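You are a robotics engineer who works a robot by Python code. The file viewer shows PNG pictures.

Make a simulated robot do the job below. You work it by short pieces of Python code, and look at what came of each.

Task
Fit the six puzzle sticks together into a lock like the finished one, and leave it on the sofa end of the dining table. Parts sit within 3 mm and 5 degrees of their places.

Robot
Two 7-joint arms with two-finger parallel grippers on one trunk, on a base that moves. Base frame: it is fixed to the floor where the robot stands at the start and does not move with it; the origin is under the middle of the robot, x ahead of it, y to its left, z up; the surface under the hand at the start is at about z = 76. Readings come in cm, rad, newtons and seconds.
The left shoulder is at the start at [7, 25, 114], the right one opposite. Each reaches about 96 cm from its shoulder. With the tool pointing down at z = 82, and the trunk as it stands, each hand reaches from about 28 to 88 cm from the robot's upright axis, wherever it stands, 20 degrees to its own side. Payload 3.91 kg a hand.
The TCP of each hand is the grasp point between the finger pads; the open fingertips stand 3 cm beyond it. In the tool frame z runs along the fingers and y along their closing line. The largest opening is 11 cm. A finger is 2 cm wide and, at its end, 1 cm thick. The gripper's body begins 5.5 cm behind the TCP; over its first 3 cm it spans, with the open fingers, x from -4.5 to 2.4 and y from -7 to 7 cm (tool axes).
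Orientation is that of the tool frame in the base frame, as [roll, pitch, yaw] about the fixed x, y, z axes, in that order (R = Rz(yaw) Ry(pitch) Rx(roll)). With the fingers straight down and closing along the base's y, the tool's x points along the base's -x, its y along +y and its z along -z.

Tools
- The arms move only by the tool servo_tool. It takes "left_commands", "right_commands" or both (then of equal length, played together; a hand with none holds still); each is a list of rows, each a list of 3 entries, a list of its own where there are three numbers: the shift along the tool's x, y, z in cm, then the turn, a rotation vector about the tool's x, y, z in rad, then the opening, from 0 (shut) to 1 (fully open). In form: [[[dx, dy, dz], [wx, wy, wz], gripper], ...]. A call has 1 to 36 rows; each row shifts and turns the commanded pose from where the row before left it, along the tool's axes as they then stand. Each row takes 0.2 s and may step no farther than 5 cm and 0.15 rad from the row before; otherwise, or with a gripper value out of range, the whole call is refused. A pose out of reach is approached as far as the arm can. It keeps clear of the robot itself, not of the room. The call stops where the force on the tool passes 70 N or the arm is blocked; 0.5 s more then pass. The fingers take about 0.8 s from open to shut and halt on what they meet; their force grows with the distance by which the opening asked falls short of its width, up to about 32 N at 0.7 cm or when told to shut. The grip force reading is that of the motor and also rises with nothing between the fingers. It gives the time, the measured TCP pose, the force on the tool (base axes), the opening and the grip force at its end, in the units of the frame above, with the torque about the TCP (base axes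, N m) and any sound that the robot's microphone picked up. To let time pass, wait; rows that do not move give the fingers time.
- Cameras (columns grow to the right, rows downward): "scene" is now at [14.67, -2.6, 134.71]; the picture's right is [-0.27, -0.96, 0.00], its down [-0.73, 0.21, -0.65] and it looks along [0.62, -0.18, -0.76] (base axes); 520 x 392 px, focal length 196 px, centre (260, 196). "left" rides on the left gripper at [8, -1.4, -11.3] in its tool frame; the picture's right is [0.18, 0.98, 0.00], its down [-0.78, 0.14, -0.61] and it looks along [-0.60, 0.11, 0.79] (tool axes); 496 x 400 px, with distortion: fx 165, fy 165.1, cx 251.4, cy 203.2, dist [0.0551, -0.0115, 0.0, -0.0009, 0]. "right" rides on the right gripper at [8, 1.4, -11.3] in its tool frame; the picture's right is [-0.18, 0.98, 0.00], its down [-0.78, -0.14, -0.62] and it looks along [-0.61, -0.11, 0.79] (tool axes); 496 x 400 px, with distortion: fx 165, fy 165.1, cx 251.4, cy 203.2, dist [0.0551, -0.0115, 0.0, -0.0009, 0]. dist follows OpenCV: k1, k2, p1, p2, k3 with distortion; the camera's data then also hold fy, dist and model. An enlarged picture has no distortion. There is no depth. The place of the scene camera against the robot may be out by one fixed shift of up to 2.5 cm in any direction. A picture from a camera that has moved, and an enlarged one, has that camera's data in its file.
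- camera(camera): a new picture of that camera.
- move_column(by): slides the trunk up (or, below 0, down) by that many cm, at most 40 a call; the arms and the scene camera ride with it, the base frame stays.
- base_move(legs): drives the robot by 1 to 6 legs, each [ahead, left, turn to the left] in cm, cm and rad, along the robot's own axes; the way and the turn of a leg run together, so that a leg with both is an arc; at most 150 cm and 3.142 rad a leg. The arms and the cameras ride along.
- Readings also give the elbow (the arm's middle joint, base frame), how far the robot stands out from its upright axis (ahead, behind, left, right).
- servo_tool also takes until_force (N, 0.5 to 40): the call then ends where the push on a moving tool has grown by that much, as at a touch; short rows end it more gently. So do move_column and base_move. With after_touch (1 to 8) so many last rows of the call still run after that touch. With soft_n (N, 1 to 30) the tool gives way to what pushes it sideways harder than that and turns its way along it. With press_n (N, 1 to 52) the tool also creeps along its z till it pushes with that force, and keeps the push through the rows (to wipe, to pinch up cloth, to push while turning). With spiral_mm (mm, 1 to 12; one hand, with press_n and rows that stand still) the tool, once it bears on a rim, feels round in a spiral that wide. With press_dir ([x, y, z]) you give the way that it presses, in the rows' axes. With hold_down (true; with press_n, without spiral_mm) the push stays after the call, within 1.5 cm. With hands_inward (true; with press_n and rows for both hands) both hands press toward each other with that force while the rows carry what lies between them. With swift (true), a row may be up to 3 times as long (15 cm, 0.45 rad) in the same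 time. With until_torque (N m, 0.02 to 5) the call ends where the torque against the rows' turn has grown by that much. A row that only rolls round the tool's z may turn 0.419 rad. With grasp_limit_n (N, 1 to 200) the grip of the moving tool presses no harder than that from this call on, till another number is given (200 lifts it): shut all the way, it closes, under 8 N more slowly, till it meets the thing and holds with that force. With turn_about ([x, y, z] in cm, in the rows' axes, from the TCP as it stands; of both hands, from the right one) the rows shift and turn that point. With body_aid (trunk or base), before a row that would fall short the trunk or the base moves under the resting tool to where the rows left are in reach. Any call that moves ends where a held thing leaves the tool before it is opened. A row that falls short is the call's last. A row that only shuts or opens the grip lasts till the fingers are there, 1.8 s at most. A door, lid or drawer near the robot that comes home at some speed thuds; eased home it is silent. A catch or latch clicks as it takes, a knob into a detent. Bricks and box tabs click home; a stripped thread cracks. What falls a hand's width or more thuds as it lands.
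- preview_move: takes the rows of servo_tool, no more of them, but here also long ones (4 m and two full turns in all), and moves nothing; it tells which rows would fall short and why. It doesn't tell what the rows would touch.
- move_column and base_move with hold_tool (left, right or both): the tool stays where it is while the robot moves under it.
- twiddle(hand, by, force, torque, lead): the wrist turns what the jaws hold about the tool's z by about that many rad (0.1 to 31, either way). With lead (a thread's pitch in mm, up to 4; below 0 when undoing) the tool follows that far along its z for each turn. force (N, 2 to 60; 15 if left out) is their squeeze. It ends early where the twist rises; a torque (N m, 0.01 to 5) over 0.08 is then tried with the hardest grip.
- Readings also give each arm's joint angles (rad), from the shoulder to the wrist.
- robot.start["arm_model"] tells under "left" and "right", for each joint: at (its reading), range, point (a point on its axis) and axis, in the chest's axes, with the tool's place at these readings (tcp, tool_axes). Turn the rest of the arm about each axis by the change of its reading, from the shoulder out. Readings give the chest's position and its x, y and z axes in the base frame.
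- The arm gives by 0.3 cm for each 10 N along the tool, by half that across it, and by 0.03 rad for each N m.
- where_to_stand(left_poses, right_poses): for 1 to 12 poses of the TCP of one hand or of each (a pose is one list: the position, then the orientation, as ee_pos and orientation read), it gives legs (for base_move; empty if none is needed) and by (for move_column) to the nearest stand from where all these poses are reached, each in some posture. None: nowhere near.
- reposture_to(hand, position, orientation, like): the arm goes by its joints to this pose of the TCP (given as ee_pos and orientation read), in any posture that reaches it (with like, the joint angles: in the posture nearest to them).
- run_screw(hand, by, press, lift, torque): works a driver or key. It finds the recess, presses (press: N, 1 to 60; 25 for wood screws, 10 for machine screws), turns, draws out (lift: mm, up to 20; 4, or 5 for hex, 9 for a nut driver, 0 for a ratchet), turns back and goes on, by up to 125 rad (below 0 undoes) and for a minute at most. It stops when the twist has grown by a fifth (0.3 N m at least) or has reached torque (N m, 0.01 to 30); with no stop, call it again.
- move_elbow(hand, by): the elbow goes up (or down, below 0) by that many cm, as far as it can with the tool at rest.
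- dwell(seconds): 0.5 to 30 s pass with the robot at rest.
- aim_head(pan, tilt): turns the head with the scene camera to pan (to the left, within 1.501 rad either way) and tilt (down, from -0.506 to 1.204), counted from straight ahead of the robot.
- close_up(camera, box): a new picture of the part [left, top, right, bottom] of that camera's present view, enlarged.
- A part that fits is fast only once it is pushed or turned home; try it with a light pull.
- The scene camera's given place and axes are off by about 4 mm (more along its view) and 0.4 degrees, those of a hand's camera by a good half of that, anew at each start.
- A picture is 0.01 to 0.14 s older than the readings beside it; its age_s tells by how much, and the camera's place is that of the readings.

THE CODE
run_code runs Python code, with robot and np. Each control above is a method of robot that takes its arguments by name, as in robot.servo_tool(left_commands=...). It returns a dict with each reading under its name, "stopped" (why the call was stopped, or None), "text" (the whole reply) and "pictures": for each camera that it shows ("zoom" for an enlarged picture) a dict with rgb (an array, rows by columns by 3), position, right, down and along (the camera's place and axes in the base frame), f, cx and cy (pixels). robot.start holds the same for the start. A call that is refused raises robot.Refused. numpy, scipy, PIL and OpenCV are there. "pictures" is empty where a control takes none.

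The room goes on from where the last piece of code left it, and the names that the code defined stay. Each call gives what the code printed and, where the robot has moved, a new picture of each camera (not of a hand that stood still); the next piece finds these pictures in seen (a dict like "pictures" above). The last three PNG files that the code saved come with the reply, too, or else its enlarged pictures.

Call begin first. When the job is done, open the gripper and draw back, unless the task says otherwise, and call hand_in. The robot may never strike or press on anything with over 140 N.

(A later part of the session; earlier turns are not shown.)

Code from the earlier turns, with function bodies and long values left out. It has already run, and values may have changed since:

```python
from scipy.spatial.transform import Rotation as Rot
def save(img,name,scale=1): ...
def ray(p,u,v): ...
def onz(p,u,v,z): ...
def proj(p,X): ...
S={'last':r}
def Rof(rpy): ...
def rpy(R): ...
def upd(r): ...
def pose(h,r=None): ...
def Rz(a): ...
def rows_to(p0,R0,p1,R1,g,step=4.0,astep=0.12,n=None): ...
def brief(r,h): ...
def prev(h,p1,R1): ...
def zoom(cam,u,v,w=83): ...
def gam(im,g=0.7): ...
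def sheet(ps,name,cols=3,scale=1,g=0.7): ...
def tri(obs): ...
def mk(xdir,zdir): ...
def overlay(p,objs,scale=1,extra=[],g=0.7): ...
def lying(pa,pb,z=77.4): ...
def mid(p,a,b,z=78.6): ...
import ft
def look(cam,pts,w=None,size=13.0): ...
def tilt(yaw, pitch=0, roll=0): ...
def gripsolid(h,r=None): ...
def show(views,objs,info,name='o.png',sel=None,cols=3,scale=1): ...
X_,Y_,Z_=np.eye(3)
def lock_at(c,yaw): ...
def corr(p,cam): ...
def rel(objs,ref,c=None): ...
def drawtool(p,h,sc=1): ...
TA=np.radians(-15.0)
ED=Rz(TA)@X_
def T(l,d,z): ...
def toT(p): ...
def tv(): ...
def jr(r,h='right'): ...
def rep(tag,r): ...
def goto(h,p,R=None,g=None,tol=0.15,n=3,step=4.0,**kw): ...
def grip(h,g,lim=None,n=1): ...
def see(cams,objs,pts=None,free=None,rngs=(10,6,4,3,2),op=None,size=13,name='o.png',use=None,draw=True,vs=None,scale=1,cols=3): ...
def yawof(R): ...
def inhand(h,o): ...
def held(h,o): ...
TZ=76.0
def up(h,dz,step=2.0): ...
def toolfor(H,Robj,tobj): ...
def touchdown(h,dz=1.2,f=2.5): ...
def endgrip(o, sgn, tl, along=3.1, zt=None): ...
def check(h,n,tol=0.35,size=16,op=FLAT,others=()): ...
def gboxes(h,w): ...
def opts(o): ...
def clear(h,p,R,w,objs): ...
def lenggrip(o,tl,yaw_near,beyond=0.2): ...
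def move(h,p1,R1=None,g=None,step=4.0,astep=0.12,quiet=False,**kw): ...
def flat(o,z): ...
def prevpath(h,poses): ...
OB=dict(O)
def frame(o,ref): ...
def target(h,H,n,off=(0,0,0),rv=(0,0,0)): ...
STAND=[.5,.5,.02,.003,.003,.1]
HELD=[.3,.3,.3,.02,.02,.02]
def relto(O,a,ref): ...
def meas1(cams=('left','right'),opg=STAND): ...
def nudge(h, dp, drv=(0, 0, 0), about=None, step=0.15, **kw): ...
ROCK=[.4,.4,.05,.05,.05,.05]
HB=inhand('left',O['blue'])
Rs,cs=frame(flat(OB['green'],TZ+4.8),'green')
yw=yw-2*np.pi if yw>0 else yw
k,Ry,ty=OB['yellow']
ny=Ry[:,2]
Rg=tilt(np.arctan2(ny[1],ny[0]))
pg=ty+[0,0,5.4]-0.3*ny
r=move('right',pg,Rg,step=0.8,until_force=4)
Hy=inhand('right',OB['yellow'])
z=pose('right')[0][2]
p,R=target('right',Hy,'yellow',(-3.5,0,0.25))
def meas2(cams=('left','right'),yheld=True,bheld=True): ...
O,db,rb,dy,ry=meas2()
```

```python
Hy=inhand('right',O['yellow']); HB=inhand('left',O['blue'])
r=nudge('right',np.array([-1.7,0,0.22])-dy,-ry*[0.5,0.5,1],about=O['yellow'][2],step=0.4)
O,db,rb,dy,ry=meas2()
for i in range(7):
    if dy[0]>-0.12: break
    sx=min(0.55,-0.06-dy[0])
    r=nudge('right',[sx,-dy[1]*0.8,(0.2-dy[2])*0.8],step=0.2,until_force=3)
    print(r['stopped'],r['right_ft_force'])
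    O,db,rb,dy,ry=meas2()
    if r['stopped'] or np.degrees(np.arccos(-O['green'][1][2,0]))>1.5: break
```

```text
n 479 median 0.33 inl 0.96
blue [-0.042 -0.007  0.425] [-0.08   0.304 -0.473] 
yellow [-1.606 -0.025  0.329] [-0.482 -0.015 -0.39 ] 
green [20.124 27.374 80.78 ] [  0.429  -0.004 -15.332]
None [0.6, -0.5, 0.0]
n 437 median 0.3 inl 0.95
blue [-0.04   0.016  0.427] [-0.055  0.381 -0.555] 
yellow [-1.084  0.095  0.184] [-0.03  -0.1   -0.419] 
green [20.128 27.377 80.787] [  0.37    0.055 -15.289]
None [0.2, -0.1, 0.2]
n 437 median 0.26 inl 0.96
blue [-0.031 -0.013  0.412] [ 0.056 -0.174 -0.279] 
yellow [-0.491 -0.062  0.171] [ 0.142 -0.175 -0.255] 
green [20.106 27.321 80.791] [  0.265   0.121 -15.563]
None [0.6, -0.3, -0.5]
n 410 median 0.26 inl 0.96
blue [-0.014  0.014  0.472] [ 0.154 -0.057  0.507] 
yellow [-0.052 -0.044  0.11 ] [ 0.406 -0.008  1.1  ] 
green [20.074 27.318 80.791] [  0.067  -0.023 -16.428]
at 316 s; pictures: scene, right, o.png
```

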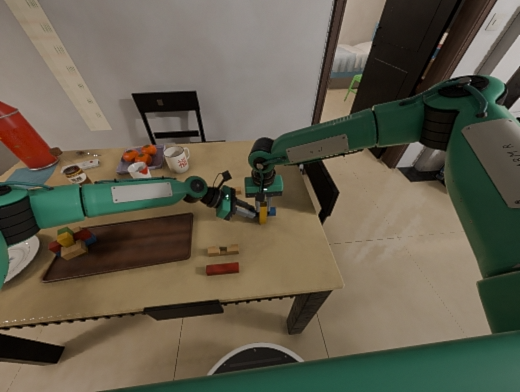

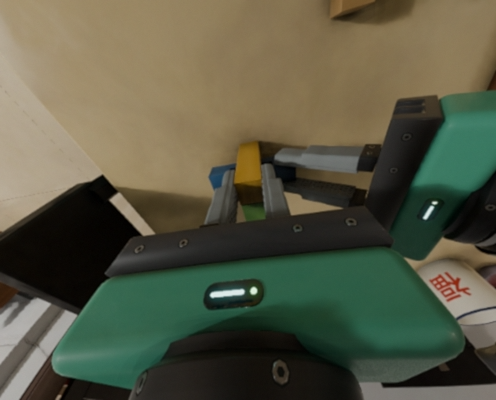

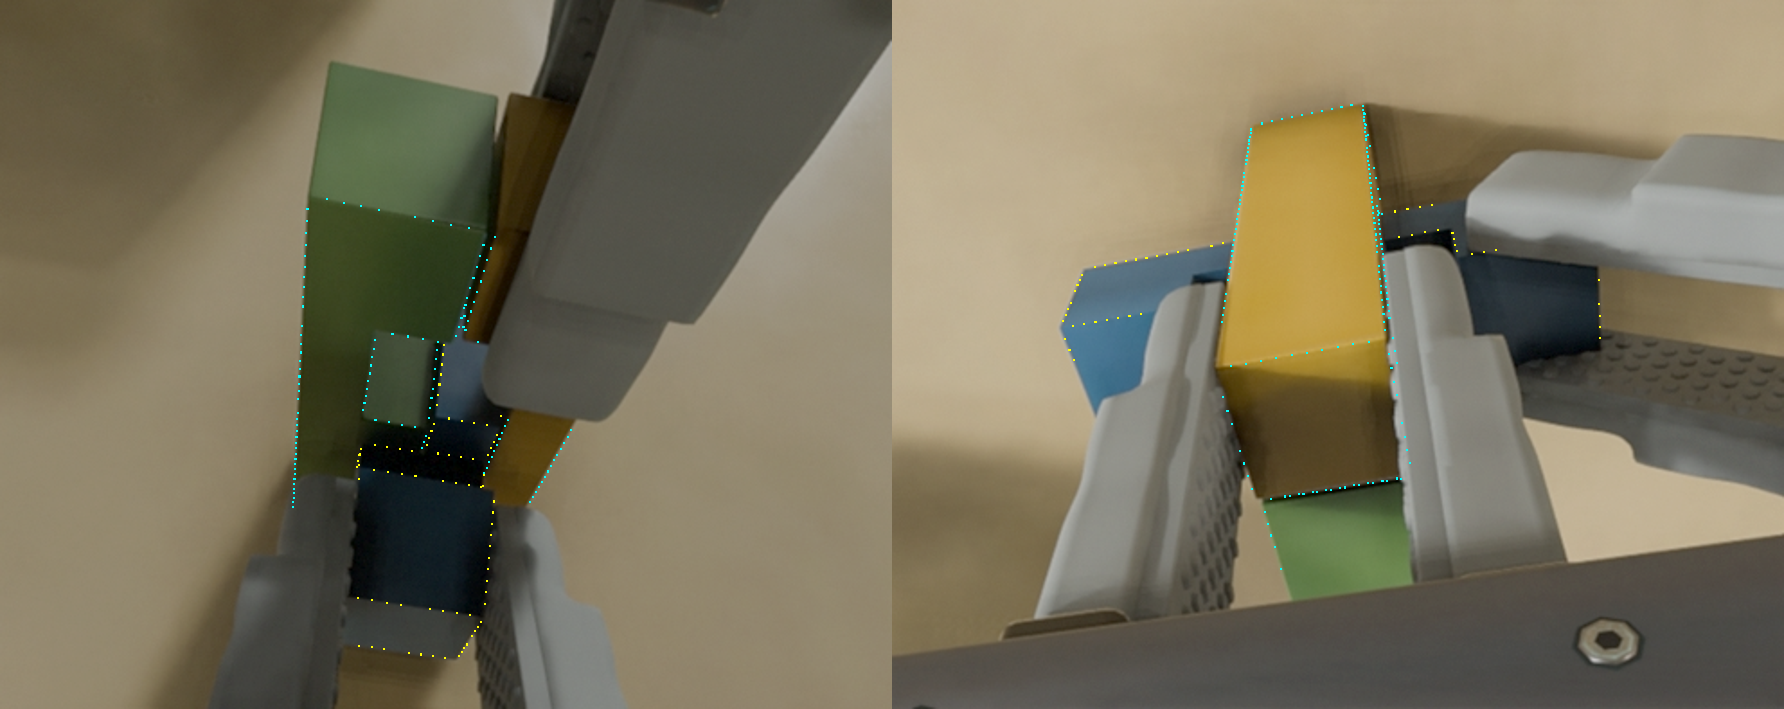

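```python
OB['yellow']=O['yellow']
grip('right',0.36,n=2)
up('right',6.5,step=1.0)
OB['yellow']=flat(OB['yellow'],TZ+4.8)
O,db,rb,dy,ry=meas2(yheld=False); OB['yellow']=O['yellow']
```

```text
right t 317.1 pos [58.09, -37.3, 86.19] rpy [3.137, 0.007, 2.855] F [-0.5, -0.5, 0.2] M [0.0, 0.03, 0.01] w 4.0 gf 0.0 stop None
right t 318.9 pos [58.24, -37.4, 92.91] rpy [3.137, 0.007, 2.855] F [0.2, 0.4, 0.5] M [-0.01, 0.0, 0.0] w 4.0 gf 0.1 stop None
n 705 median 0.33 inl 0.97
blue [-0.011 -0.068  0.383] [ 0.366 -0.253  1.613] 
yellow [-0.044 -0.116 -0.036] [ 0.233 -0.236  1.934] 
green [20.084 27.31  80.813] [  0.06    0.102 -17.399]
at 319 s; pictures: scene, right, o.png
```

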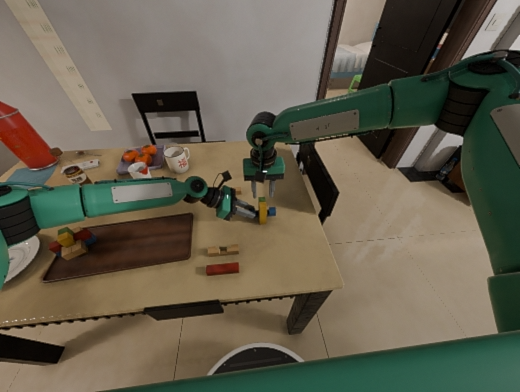

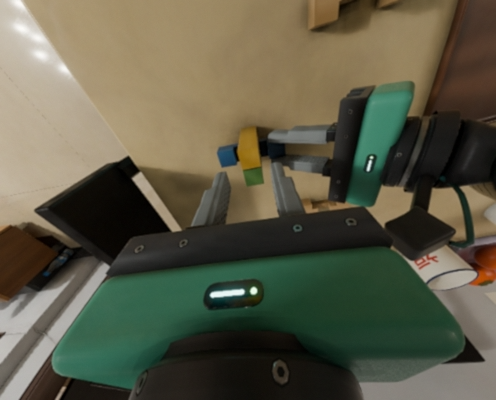

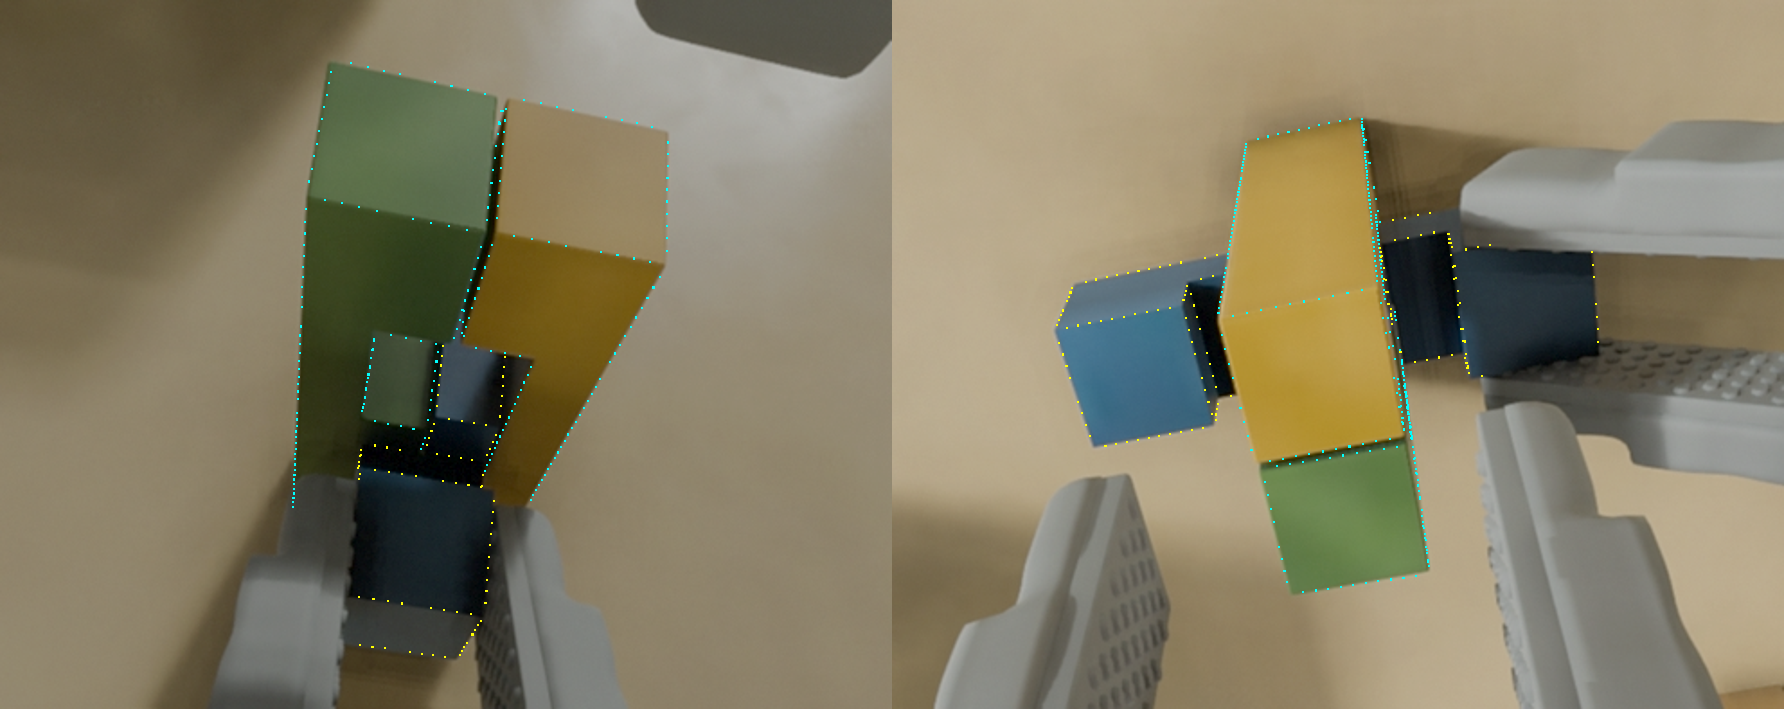

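```python
HB=inhand('left',O['blue'])
for i in range(5):
    if db[2]<0.06: break
    r=nudge('left',[0,0,-min(0.18,db[2])],step=0.1,until_force=2.5); print(r['stopped'],r['left_ft_force'])
    O,db,rb,dy,ry=meas2(yheld=False); OB['yellow']=O['yellow']
    if r['stopped']: break
```

```text
None [-0.7, -0.1, -0.2]
n 722 median 0.34 inl 0.97
blue [ 0.08  -0.029  0.229] [ 0.317 -0.503  1.653] 
yellow [-0.082 -0.129 -0.042] [ 0.244 -0.415  2.149] 
green [20.038 27.358 80.816] [  0.086   0.212 -17.516]
None [-0.8, 0.3, 0.0]
n 731 median 0.35 inl 0.97
blue [ 0.074 -0.067  0.003] [ 0.371 -0.59   1.554] 
yellow [-0.088 -0.119 -0.04 ] [ 0.291 -0.356  1.865] 
green [20.024 27.415 80.816] [  0.03    0.15  -17.363]
at 320 s; pictures: scene, left, o.png
```

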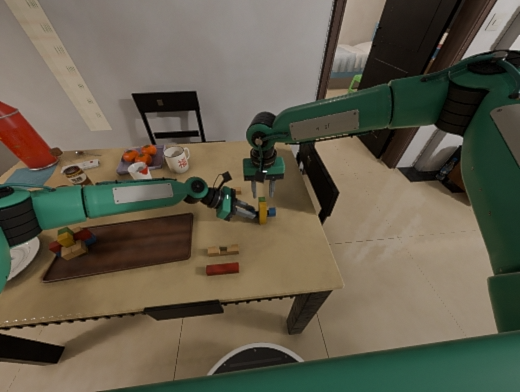

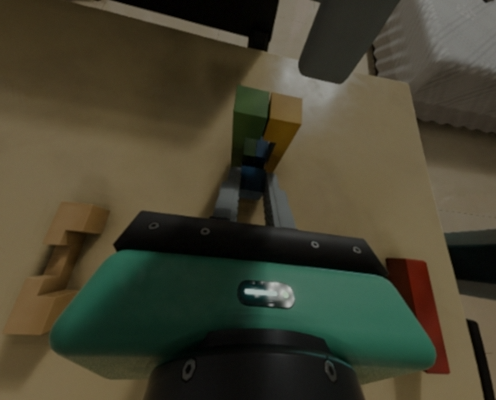

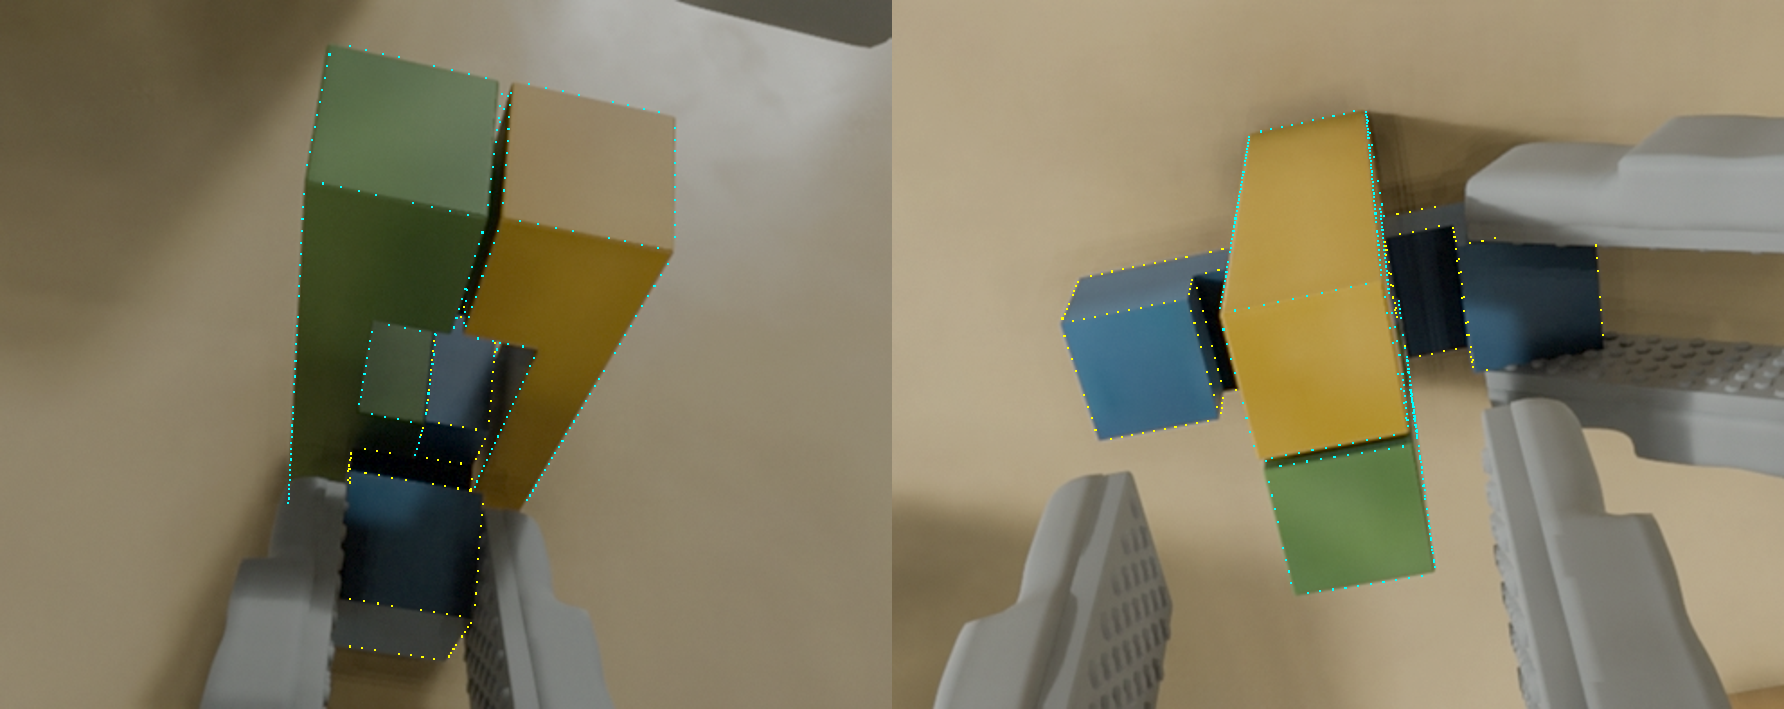

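```python
OB['blue']=O['blue']
grip('left',0.40,n=2)
O,db,rb,dy,ry=meas2(yheld=False,bheld=False); OB.update({n:O[n] for n in('blue','yellow','green')})
if np.linalg.norm(db)<0.3:
    p,R=pose('left'); move('left',p-3.5*R[:,2],R,step=0.7)
    O,db,rb,dy,ry=meas2(yheld=False,bheld=False); OB.update({n:O[n] for n in('blue','yellow','green')})
```

```text
left t 321.2 pos [61.21, -32.4, 81.62] rpy [3.138, -0.954, -1.845] F [0.2, -0.3, 0.8] M [-0.02, 0.01, 0.02] w 4.36 gf 0.0 stop None
n 797 median 0.29 inl 0.94
blue [ 0.073  0.059 -0.038] [ 1.168 -0.436  0.314] 
yellow [-0.093  0.015 -0.002] [ 1.242 -0.447  0.736] 
green [19.959 27.443 80.799] [ -0.936   0.151 -16.174]
left t 322.7 pos [61.88, -29.49, 83.78] rpy [3.138, -0.954, -1.846] F [0.2, 0.0, -0.8] M [0.0, 0.01, -0.02] w 4.36 gf 0.0 stop None
n 817 median 0.3 inl 0.98
blue [ 0.085 -0.043 -0.058] [ 0.1   -0.391  0.809] 
yellow [-0.081 -0.079 -0.025] [ 0.321 -0.427  1.381] 
green [20.033 27.395 80.808] [ -0.044   0.245 -16.717]
at 323 s; pictures: scene, left, o.png
```

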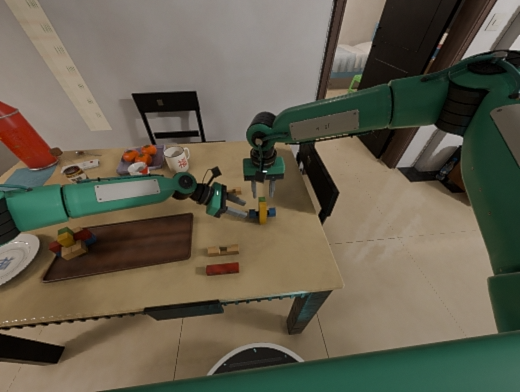

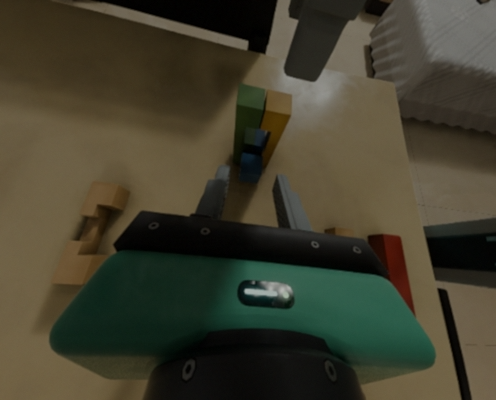

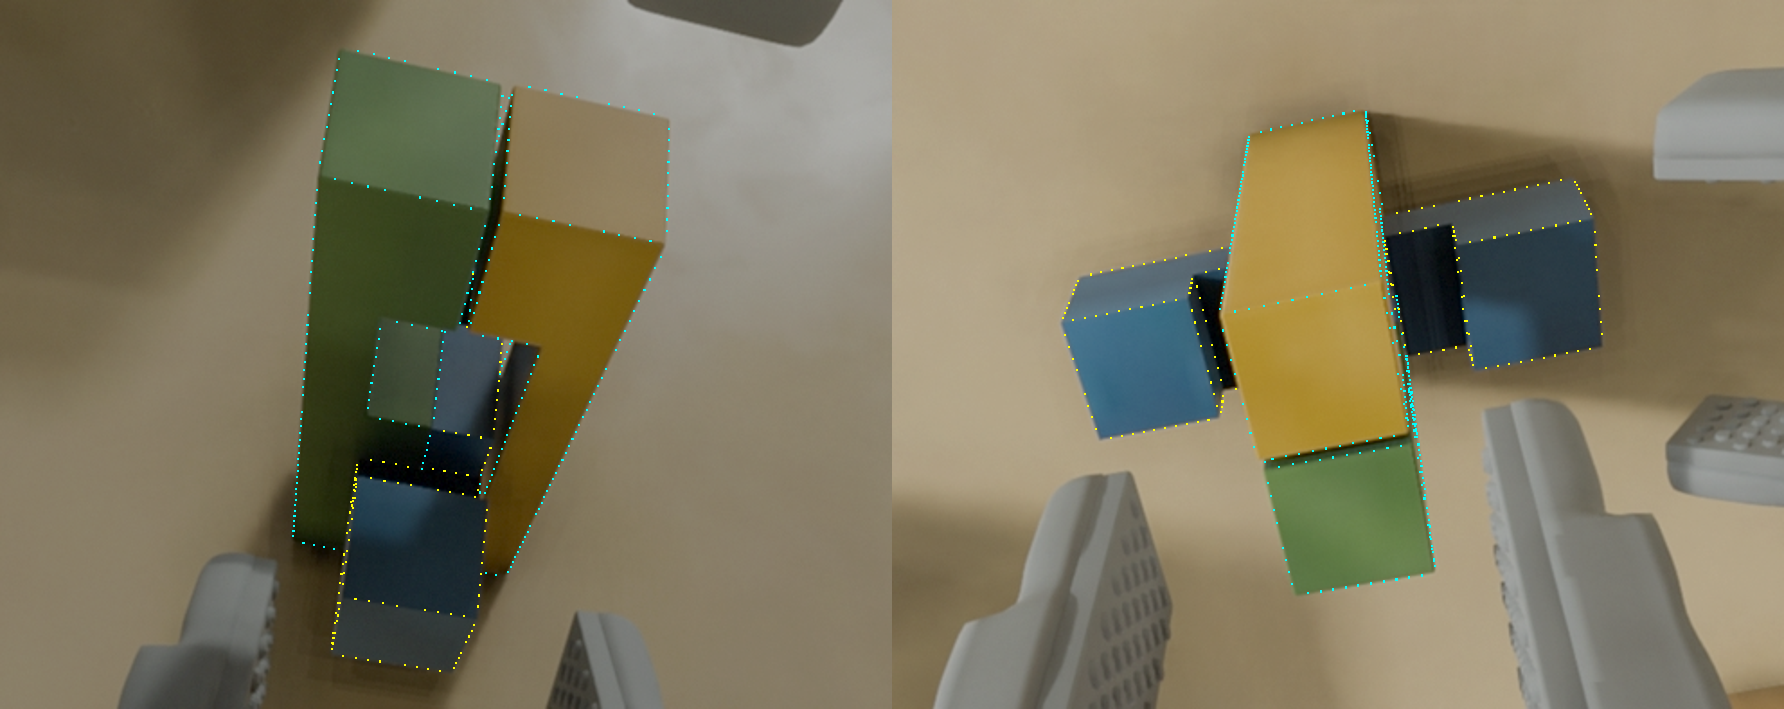

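```python
p,R=pose('left'); move('left',p-4*R[:,2],R,step=1.5)
def pairframe(O):
    a=frame(O['green'],'green'); b=frame(O['yellow'],'yellow')
    yw=(yawof(a[0])+yawof(b[0]))/2; c=(a[1]+b[1])/2; c[2]=TZ+4.8
    return Rz(yw),c
def tipview(h,i):
    # TCP pose of hand h as seen in the fitted frame, from its own camera's fitted pose
    v=S['vw'][i]; Rc,oc=S['info']['C'][i]; Rn,on=ft.campose(v['pics'][0],ft.HE[h]); t,R=pose(h); dR=Rc@Rn.T
    return dR@(t-on)+oc,dR@R
def m3(cams=('left','right')):
    O,db,rb,dy,ry=meas2(cams,yheld=False,bheld=False); OB.update({n:O[n] for n in('blue','yellow','green')}); return O
O=m3(); Rs,cs=pairframe(O)
def centre_tool(want,Rw,tol=(0.08,0.08,0.3),n=4,fn=m3):
    global Rs,cs
    for i in range(n):
        tp,tR=tipview('right',len(S['vw'])-1); e=Rs.T@(tp+3*tR[:,2]-cs)-want; er=np.degrees(Rot.from_matrix(Rs.T@tR@Rw.T).as_rotvec())
        print('tip err',e,er)
        if np.all(abs(e)<tol) and np.all(abs(er)<1.0): return True
        if i==n-1: break
        nudge('right',-e,-er*(abs(er)>0.5),about=pose('right')[0]+3*pose('right')[1][:,2],step=0.7)
        O=fn(); Rs,cs=pairframe(O)
    return False
centre_tool(np.array([0,0,5.6]),tilt(0))
centre_tool(np.array([0,0,1.9]),tilt(0),tol=(0.15,0.06,0.3))
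```

```text
left t 323.9 pos [62.76, -26.52, 86.03] rpy [3.138, -0.954, -1.845] F [-1.0, -0.7, 0.4] M [0.01, -0.01, -0.01] w 4.36 gf 0.0 stop None
n 834 median 0.31 inl 0.97
blue [ 0.077 -0.036 -0.056] [ 0.087 -0.197  0.559] 
yellow [-0.091 -0.065 -0.015] [ 0.313 -0.38   1.057] 
green [20.003 27.386 80.806] [ -0.04    0.184 -16.523]
tip err [-1.335  0.059  3.506] [ 0.331 -0.483 -0.474]
n 777 median 0.32 inl 0.96
blue [ 0.085 -0.038 -0.066] [ 0.168 -0.218  0.754] 
yellow [-0.099 -0.06   0.017] [-0.213 -0.263 -0.327] 
green [20.061 27.341 80.796] [ -0.06    0.231 -16.646]
tip err [-0.095 -0.041 -0.097] [ 0.078 -0.484  0.379]
n 714 median 0.29 inl 0.95
blue [ 0.075  0.047 -0.039] [ 0.917 -0.211  0.146] 
yellow [-0.106  0.026  0.038] [ 0.439 -0.251 -1.063] 
green [20.016 27.335 80.792] [ -0.662   0.192 -16.039]
tip err [-0.001  0.106 -0.081] [ 0.242 -0.475  0.118]
n 724 median 0.3 inl 0.97
blue [ 0.078  0.001 -0.05 ] [ 0.457 -0.198  0.187] 
yellow [-0.101 -0.013  0.036] [ 0.128 -0.263 -0.459] 
green [20.045 27.324 80.795] [ -0.256   0.185 -16.12 ]
tip err [ 0.114 -0.108 -0.048] [ 0.235 -0.458 -0.091]
tip err [ 0.114 -0.108  3.652] [ 0.235 -0.458 -0.091]
n 628 median 0.23 inl 0.96
blue [ 0.13  -0.057  0.013] [0.25  0.245 1.54 ] 
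yellow [-0.052 -0.094  0.1  ] [-0.328 -0.016  0.174] 
green [20.157 27.314 80.776] [  0.04   -0.041 -17.298]
tip err [-0.205 -0.227 -0.069] [ 0.171 -0.343  0.847]
n 553 median 0.23 inl 0.92
blue [ 0.168 -0.053 -0.034] [1.301 0.263 3.978] 
yellow [-0.016 -0.181  0.07 ] [ 0.778 -0.115  2.774] 
green [20.046 27.266 80.796] [ -0.886  -0.04  -19.71 ]
tip err [0.051 0.212 0.139] [ 0.229 -0.134  1.127]
n 613 median 0.28 inl 0.92
blue [ 0.096  0.004 -0.056] [ 0.755 -0.06   0.378] 
yellow [-0.112 -0.011  0.055] [-0.232 -0.161 -2.459] 
green [20.061 27.289 80.804] [ -0.323   0.221 -16.149]
tip err [ 0.151 -0.021  0.02 ] [ 0.217 -0.278 -0.856]
at 329 s; pictures: scene, right, left, o.png
```

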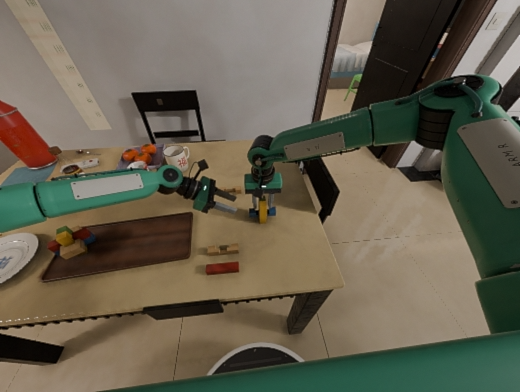

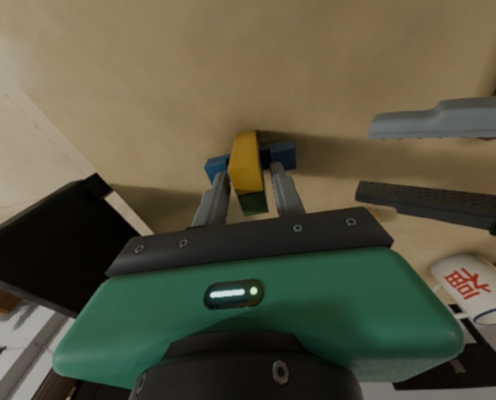

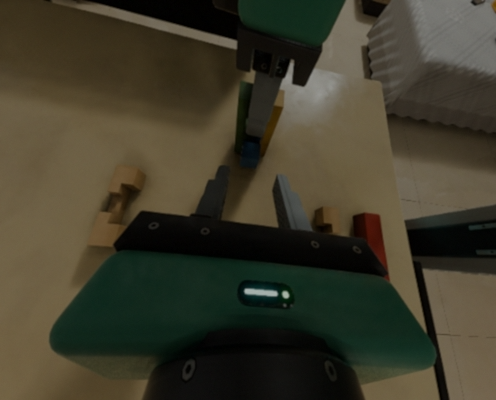

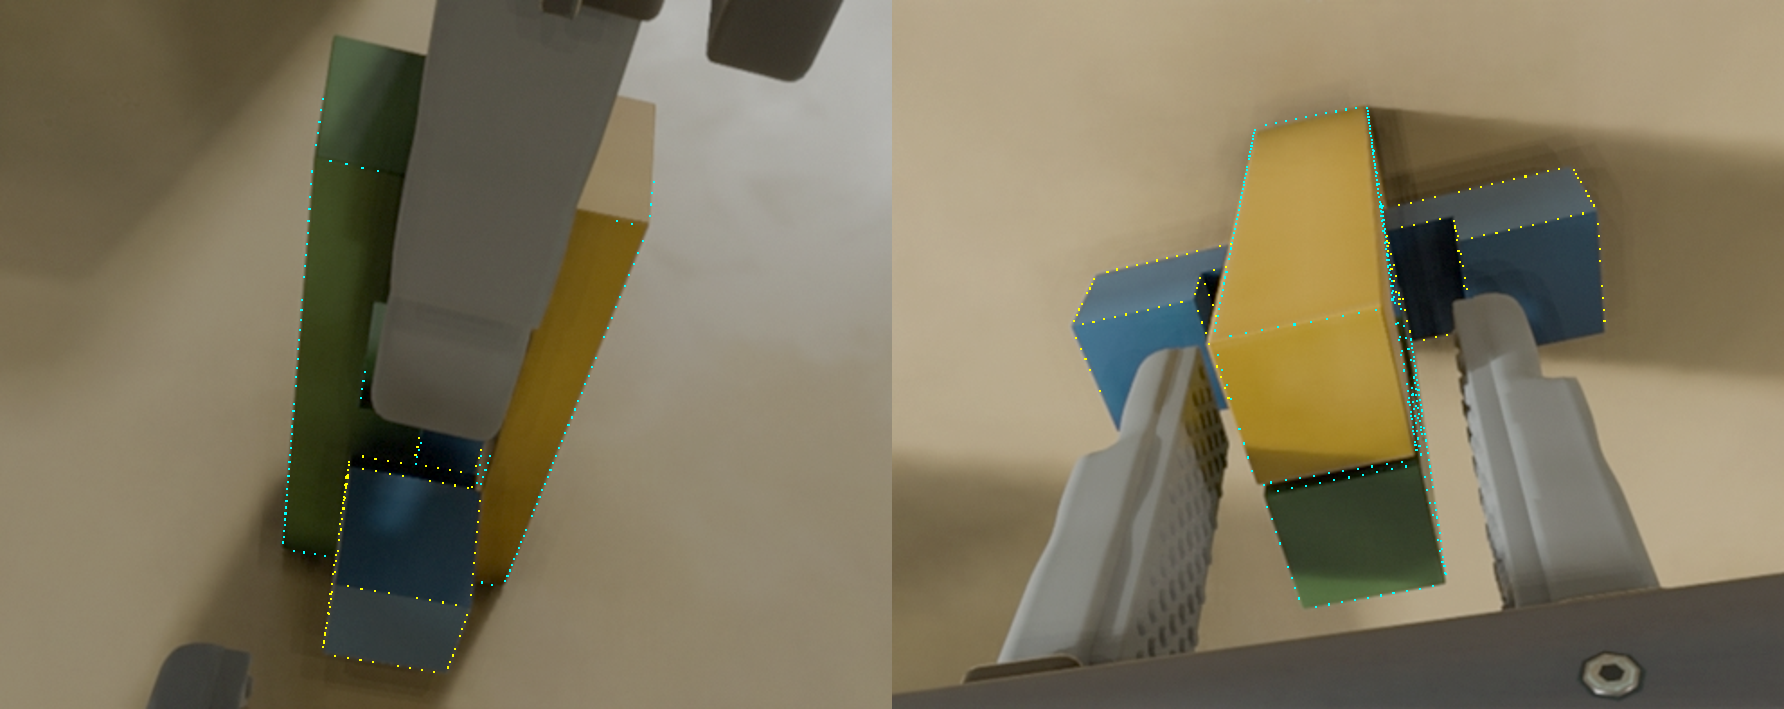

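```python
grip('right',0.0,lim=7,n=3)
tq,Rq=pose('right')
grip('right',0.34,n=2)
up('right',5.5,step=1.0)
OB['green']=flat(OB['green'],TZ+4.8); OB['yellow']=flat(OB['yellow'],TZ+4.8)
O=m3(); Rs,cs=pairframe(O)
```

```text
right t 331.4 pos [59.49, -37.73, 85.71] rpy [3.141, 0.006, 2.826] F [1.2, -1.2, 1.9] M [-0.03, 0.05, 0.0] w 2.36 gf 4.9 stop None
right t 332.2 pos [59.5, -37.72, 85.73] rpy [-3.141, 0.004, 2.826] F [0.4, -0.9, -0.1] M [0.01, 0.0, -0.01] w 3.75 gf 0.1 stop None
right t 333.8 pos [59.45, -37.77, 91.33] rpy [-3.141, 0.004, 2.826] F [-0.4, 0.5, 0.0] M [-0.01, -0.03, -0.01] w 3.75 gf 0.1 stop None
n 804 median 0.25 inl 0.96
blue [ 0.059  0.013 -0.048] [0.423 0.085 0.096] 
yellow [-0.107 -0.011  0.   ] [ 0.414 -0.296  0.427] 
green [19.991 27.357 80.798] [ -0.197   0.155 -16.963]
at 334 s; pictures: scene, right, o.png
```

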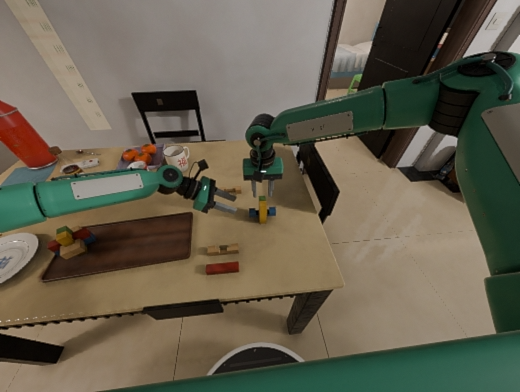

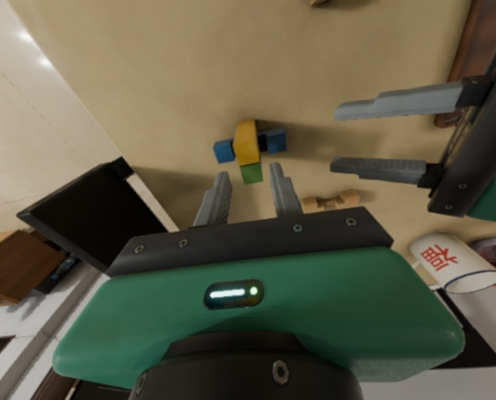

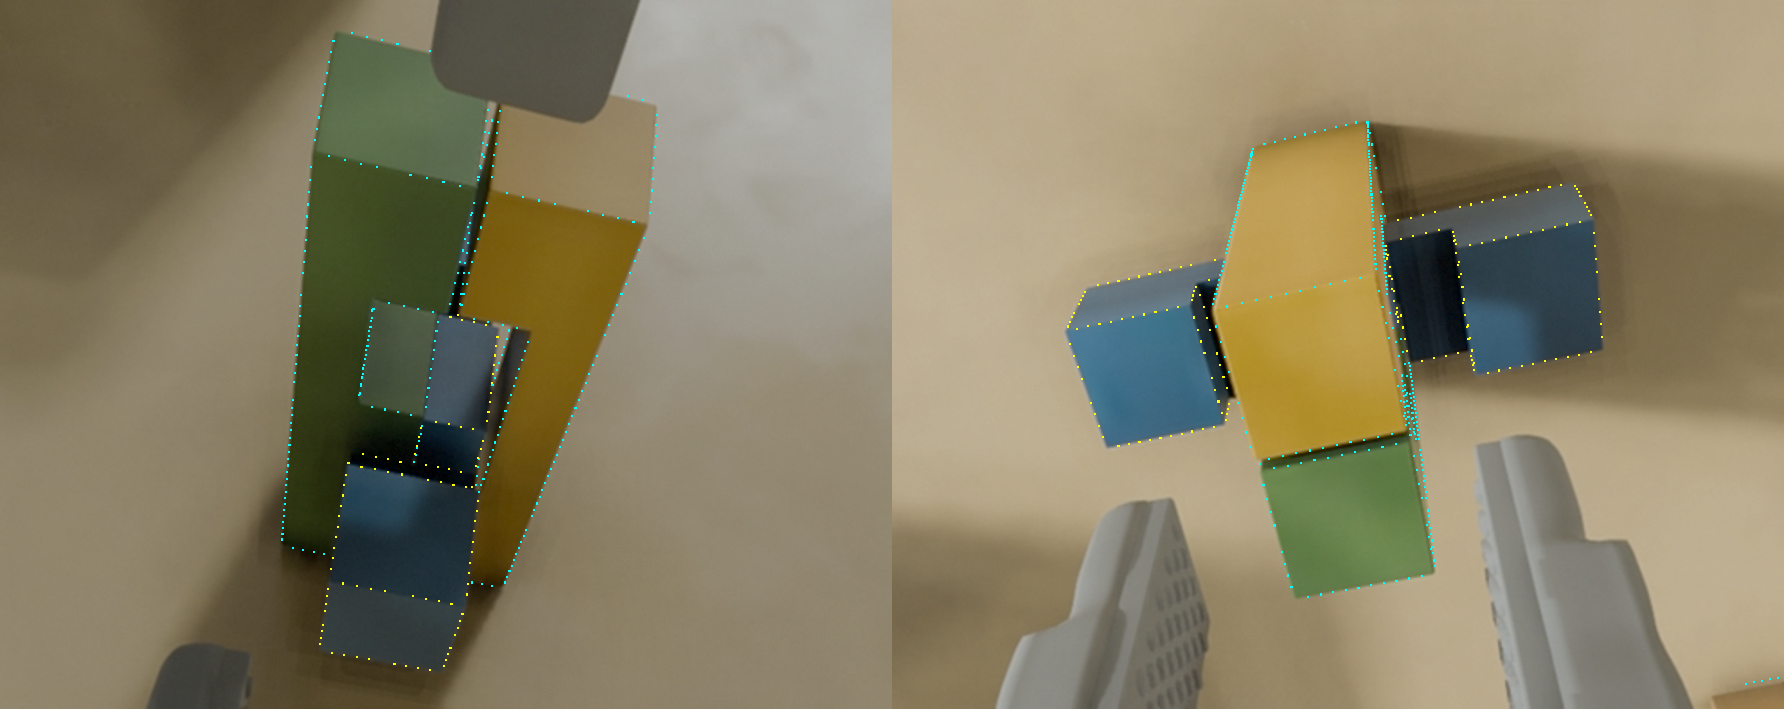

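```python
Rw=tilt(-np.pi/2)
p=cs+[0,0,10.5]
goto('right',p,Rs@Rw,g=0.62)
O=m3(); Rs,cs=pairframe(O)
centre_tool(np.array([0,0,5.6]),Rw,tol=(0.15,0.2,0.3),n=3)
centre_tool(np.array([0,0,-2.3]),Rw,tol=(0.06,0.2,0.4),n=5)
```

```text
right err [0.091 0.015 0.1  ] ang 0.009 F [-0.3, 0.2, 0.0] w 6.85 stop None
n 763 median 0.31 inl 0.98
blue [ 0.039  0.02  -0.003] [-0.215  0.391 -0.006] 
yellow [-0.125 -0.04  -0.02 ] [-0.002 -0.293  0.084] 
green [19.971 27.375 80.806] [  0.263   0.067 -17.01 ]
tip err [0.136 0.06  2.082] [ 0.313 -0.019  0.639]
n 764 median 0.29 inl 0.98
blue [ 0.035  0.02  -0.008] [-0.22   0.469 -0.046] 
yellow [-0.127 -0.043 -0.03 ] [ 0.04  -0.296  0.077] 
green [19.927 27.43  80.802] [  0.27    0.065 -17.019]
tip err [-0.268  0.085  0.197] [0.184 0.148 0.069]
n 757 median 0.27 inl 0.97
blue [ 0.051  0.009 -0.009] [-0.309 -0.043  0.054] 
yellow [-0.123 -0.058 -0.038] [-0.059 -0.346  0.203] 
green [19.949 27.391 80.802] [  0.28    0.116 -17.068]
tip err [ 0.278  0.022 -0.189] [0.216 0.229 0.084]
tip err [0.278 0.022 7.711] [0.216 0.229 0.084]
n 598 median 0.26 inl 0.98
blue [ 0.057  0.007 -0.025] [-0.137 -0.192  0.498] 
yellow [-0.122 -0.077 -0.035] [-0.23  -0.319  0.278] 
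green [19.943 27.38  80.803] [  0.214   0.108 -17.605]
tip err [ 0.014  0.012 -0.14 ] [0.191 0.124 0.645]
at 343 s; pictures: scene, right, o.png
```

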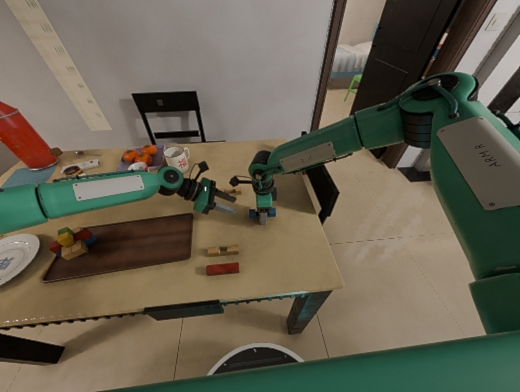

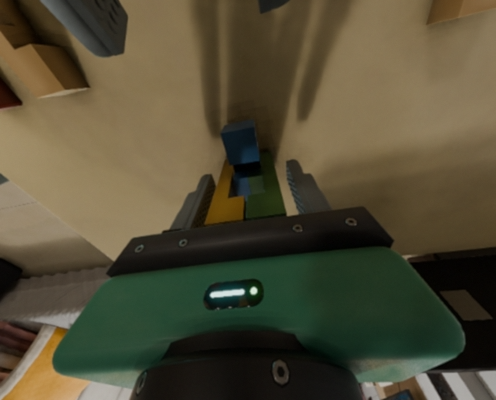

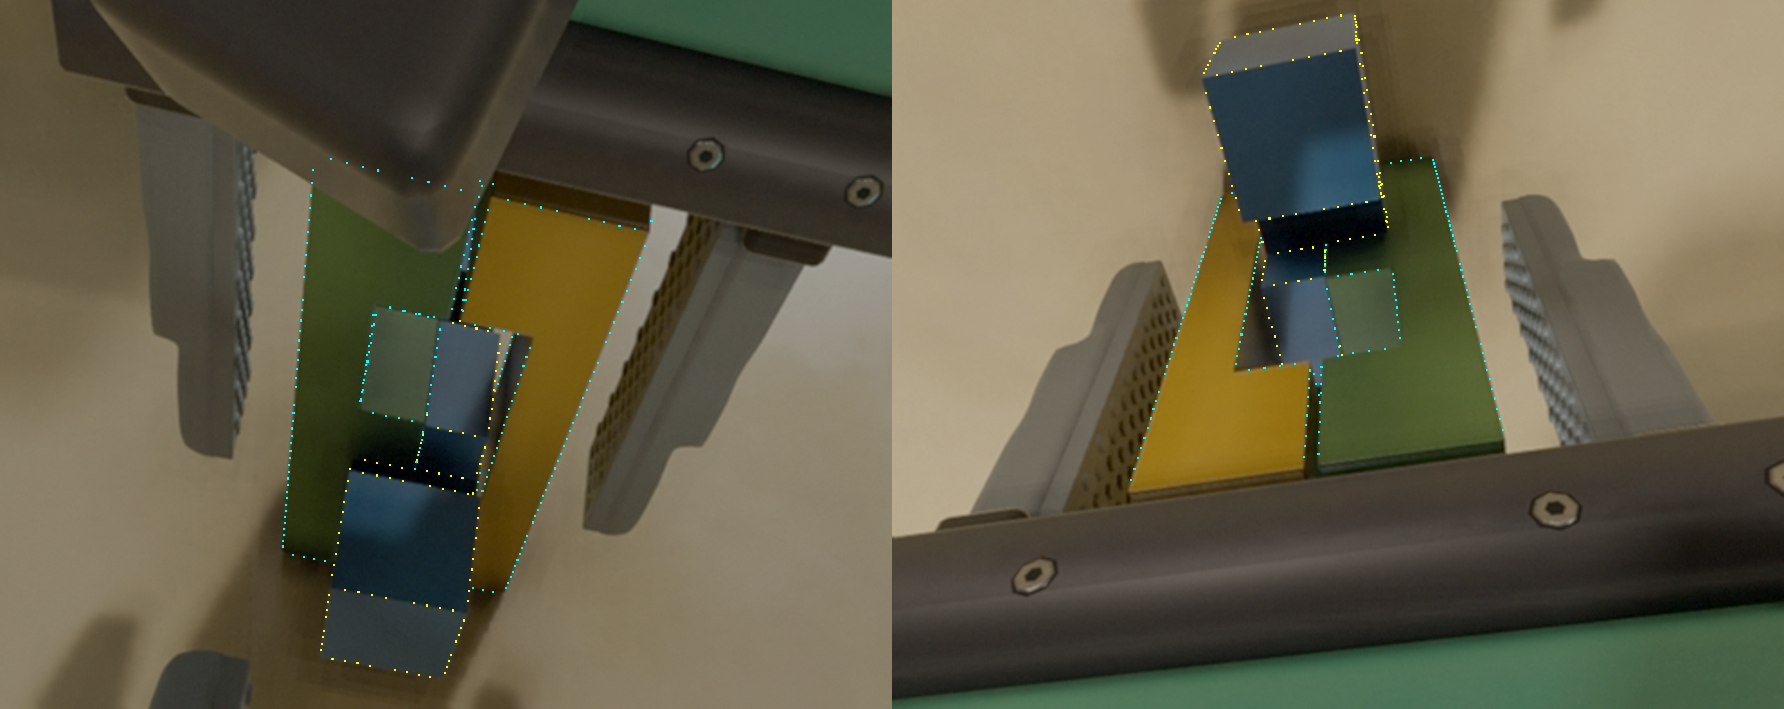

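```python
grip('right',0.0,lim=7,n=4)
grip('right',0.60,n=2)
up('right',8.5,step=1.0)
OB['green']=flat(OB['green'],TZ+4.8); OB['yellow']=flat(OB['yellow'],TZ+4.8)
O=m3(); Rs,cs=pairframe(O)
```

```text
right t 349.2 pos [59.6, -37.87, 81.41] rpy [-3.141, 0.001, 1.276] F [-1.1, -0.2, -1.3] M [0.02, -0.01, 0.03] w 4.69 gf 7.5 stop None
right t 350.4 pos [59.59, -37.62, 81.48] rpy [-3.141, 0.001, 1.276] F [0.0, -0.4, 0.0] M [-0.04, -0.03, -0.03] w 6.59 gf 0.2 stop None
right t 352.7 pos [59.38, -37.89, 89.98] rpy [-3.141, 0.001, 1.276] F [-0.5, 0.1, 0.4] M [0.0, -0.01, 0.01] w 6.59 gf 0.1 stop None
n 708 median 0.35 inl 0.99
blue [ 0.041  0.018 -0.016] [-0.157 -0.133  0.02 ] 
yellow [ 0.06  -0.036 -0.041] [ 0.163 -0.374  0.441] 
green [19.961 27.386 80.818] [  0.241   0.096 -17.111]
at 353 s; pictures: scene, right, o.png
```

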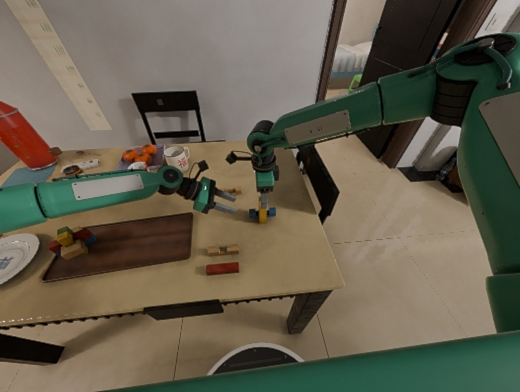

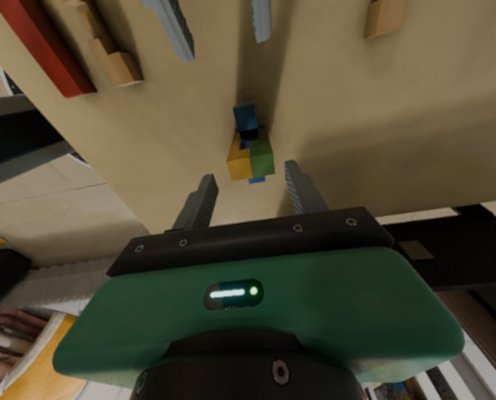

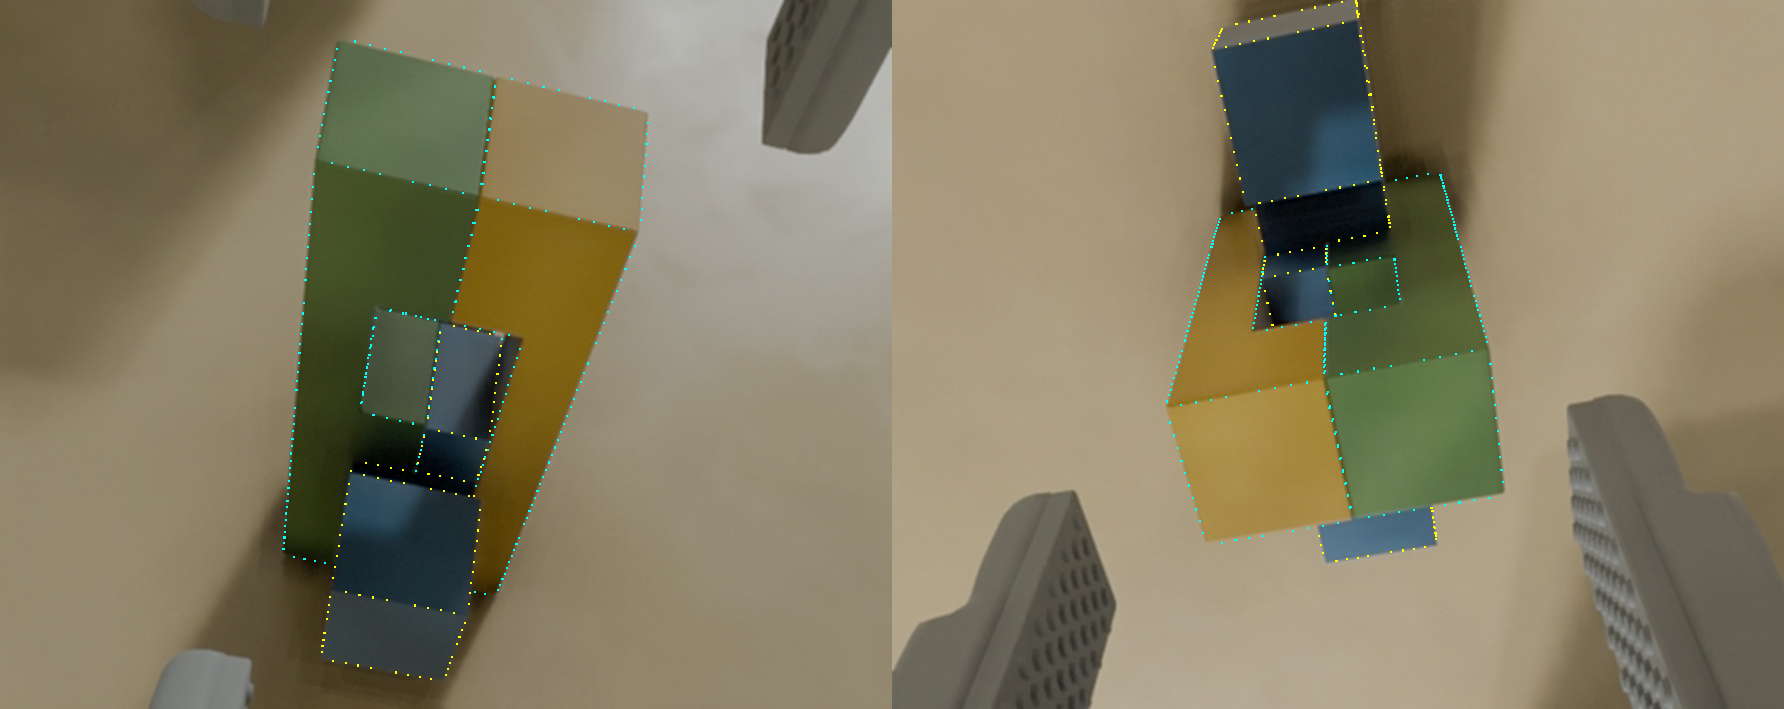

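```python
LOBS=pose('left')
up('right',5)
move('left',T(44,22,92),LOBS[1])
pg,Rg=lenggrip(OB['w2'],0,TA-np.pi,beyond=0.6)
Hw=('wood',Rg.T@OB['w2'][1],Rg.T@(OB['w2'][2]-pg))
p,R=target('right',Hw,'wR',(0,-2.0,2.0)); print(np.degrees(yawof(-R)),toT(p))
print(clear('right',pg,Rg,11,OB))
prevpath('right',[(T(26,36,96),tilt(TA-2.4)),(pg+[0,0,14],Rg),(pg,Rg),(pg+[0,0,14],Rg),(T(22,34,94),tilt(TA-3.9)),(p+[0,0,8],R),(p,R)])
```

```text
right t 353.8 pos [59.56, -37.88, 95.02] rpy [-3.141, 0.001, 1.276] F [0.5, -1.5, -0.8] M [0.0, -0.02, 0.0] w 6.59 gf 0.1 stop None
left t 355.1 pos [61.88, -13.18, 92.2] rpy [3.14, -0.955, -1.847] F [0.1, -0.2, 0.1] M [0.03, 0.03, 0.01] w 4.36 gf 0.1 stop None
73.10797522596198 [16.789 26.111 85.2  ]
{'w2': 0.7, 'table_f': 0.57}
11 every row is in reach
at 355 s; pictures: scene, right, left
```

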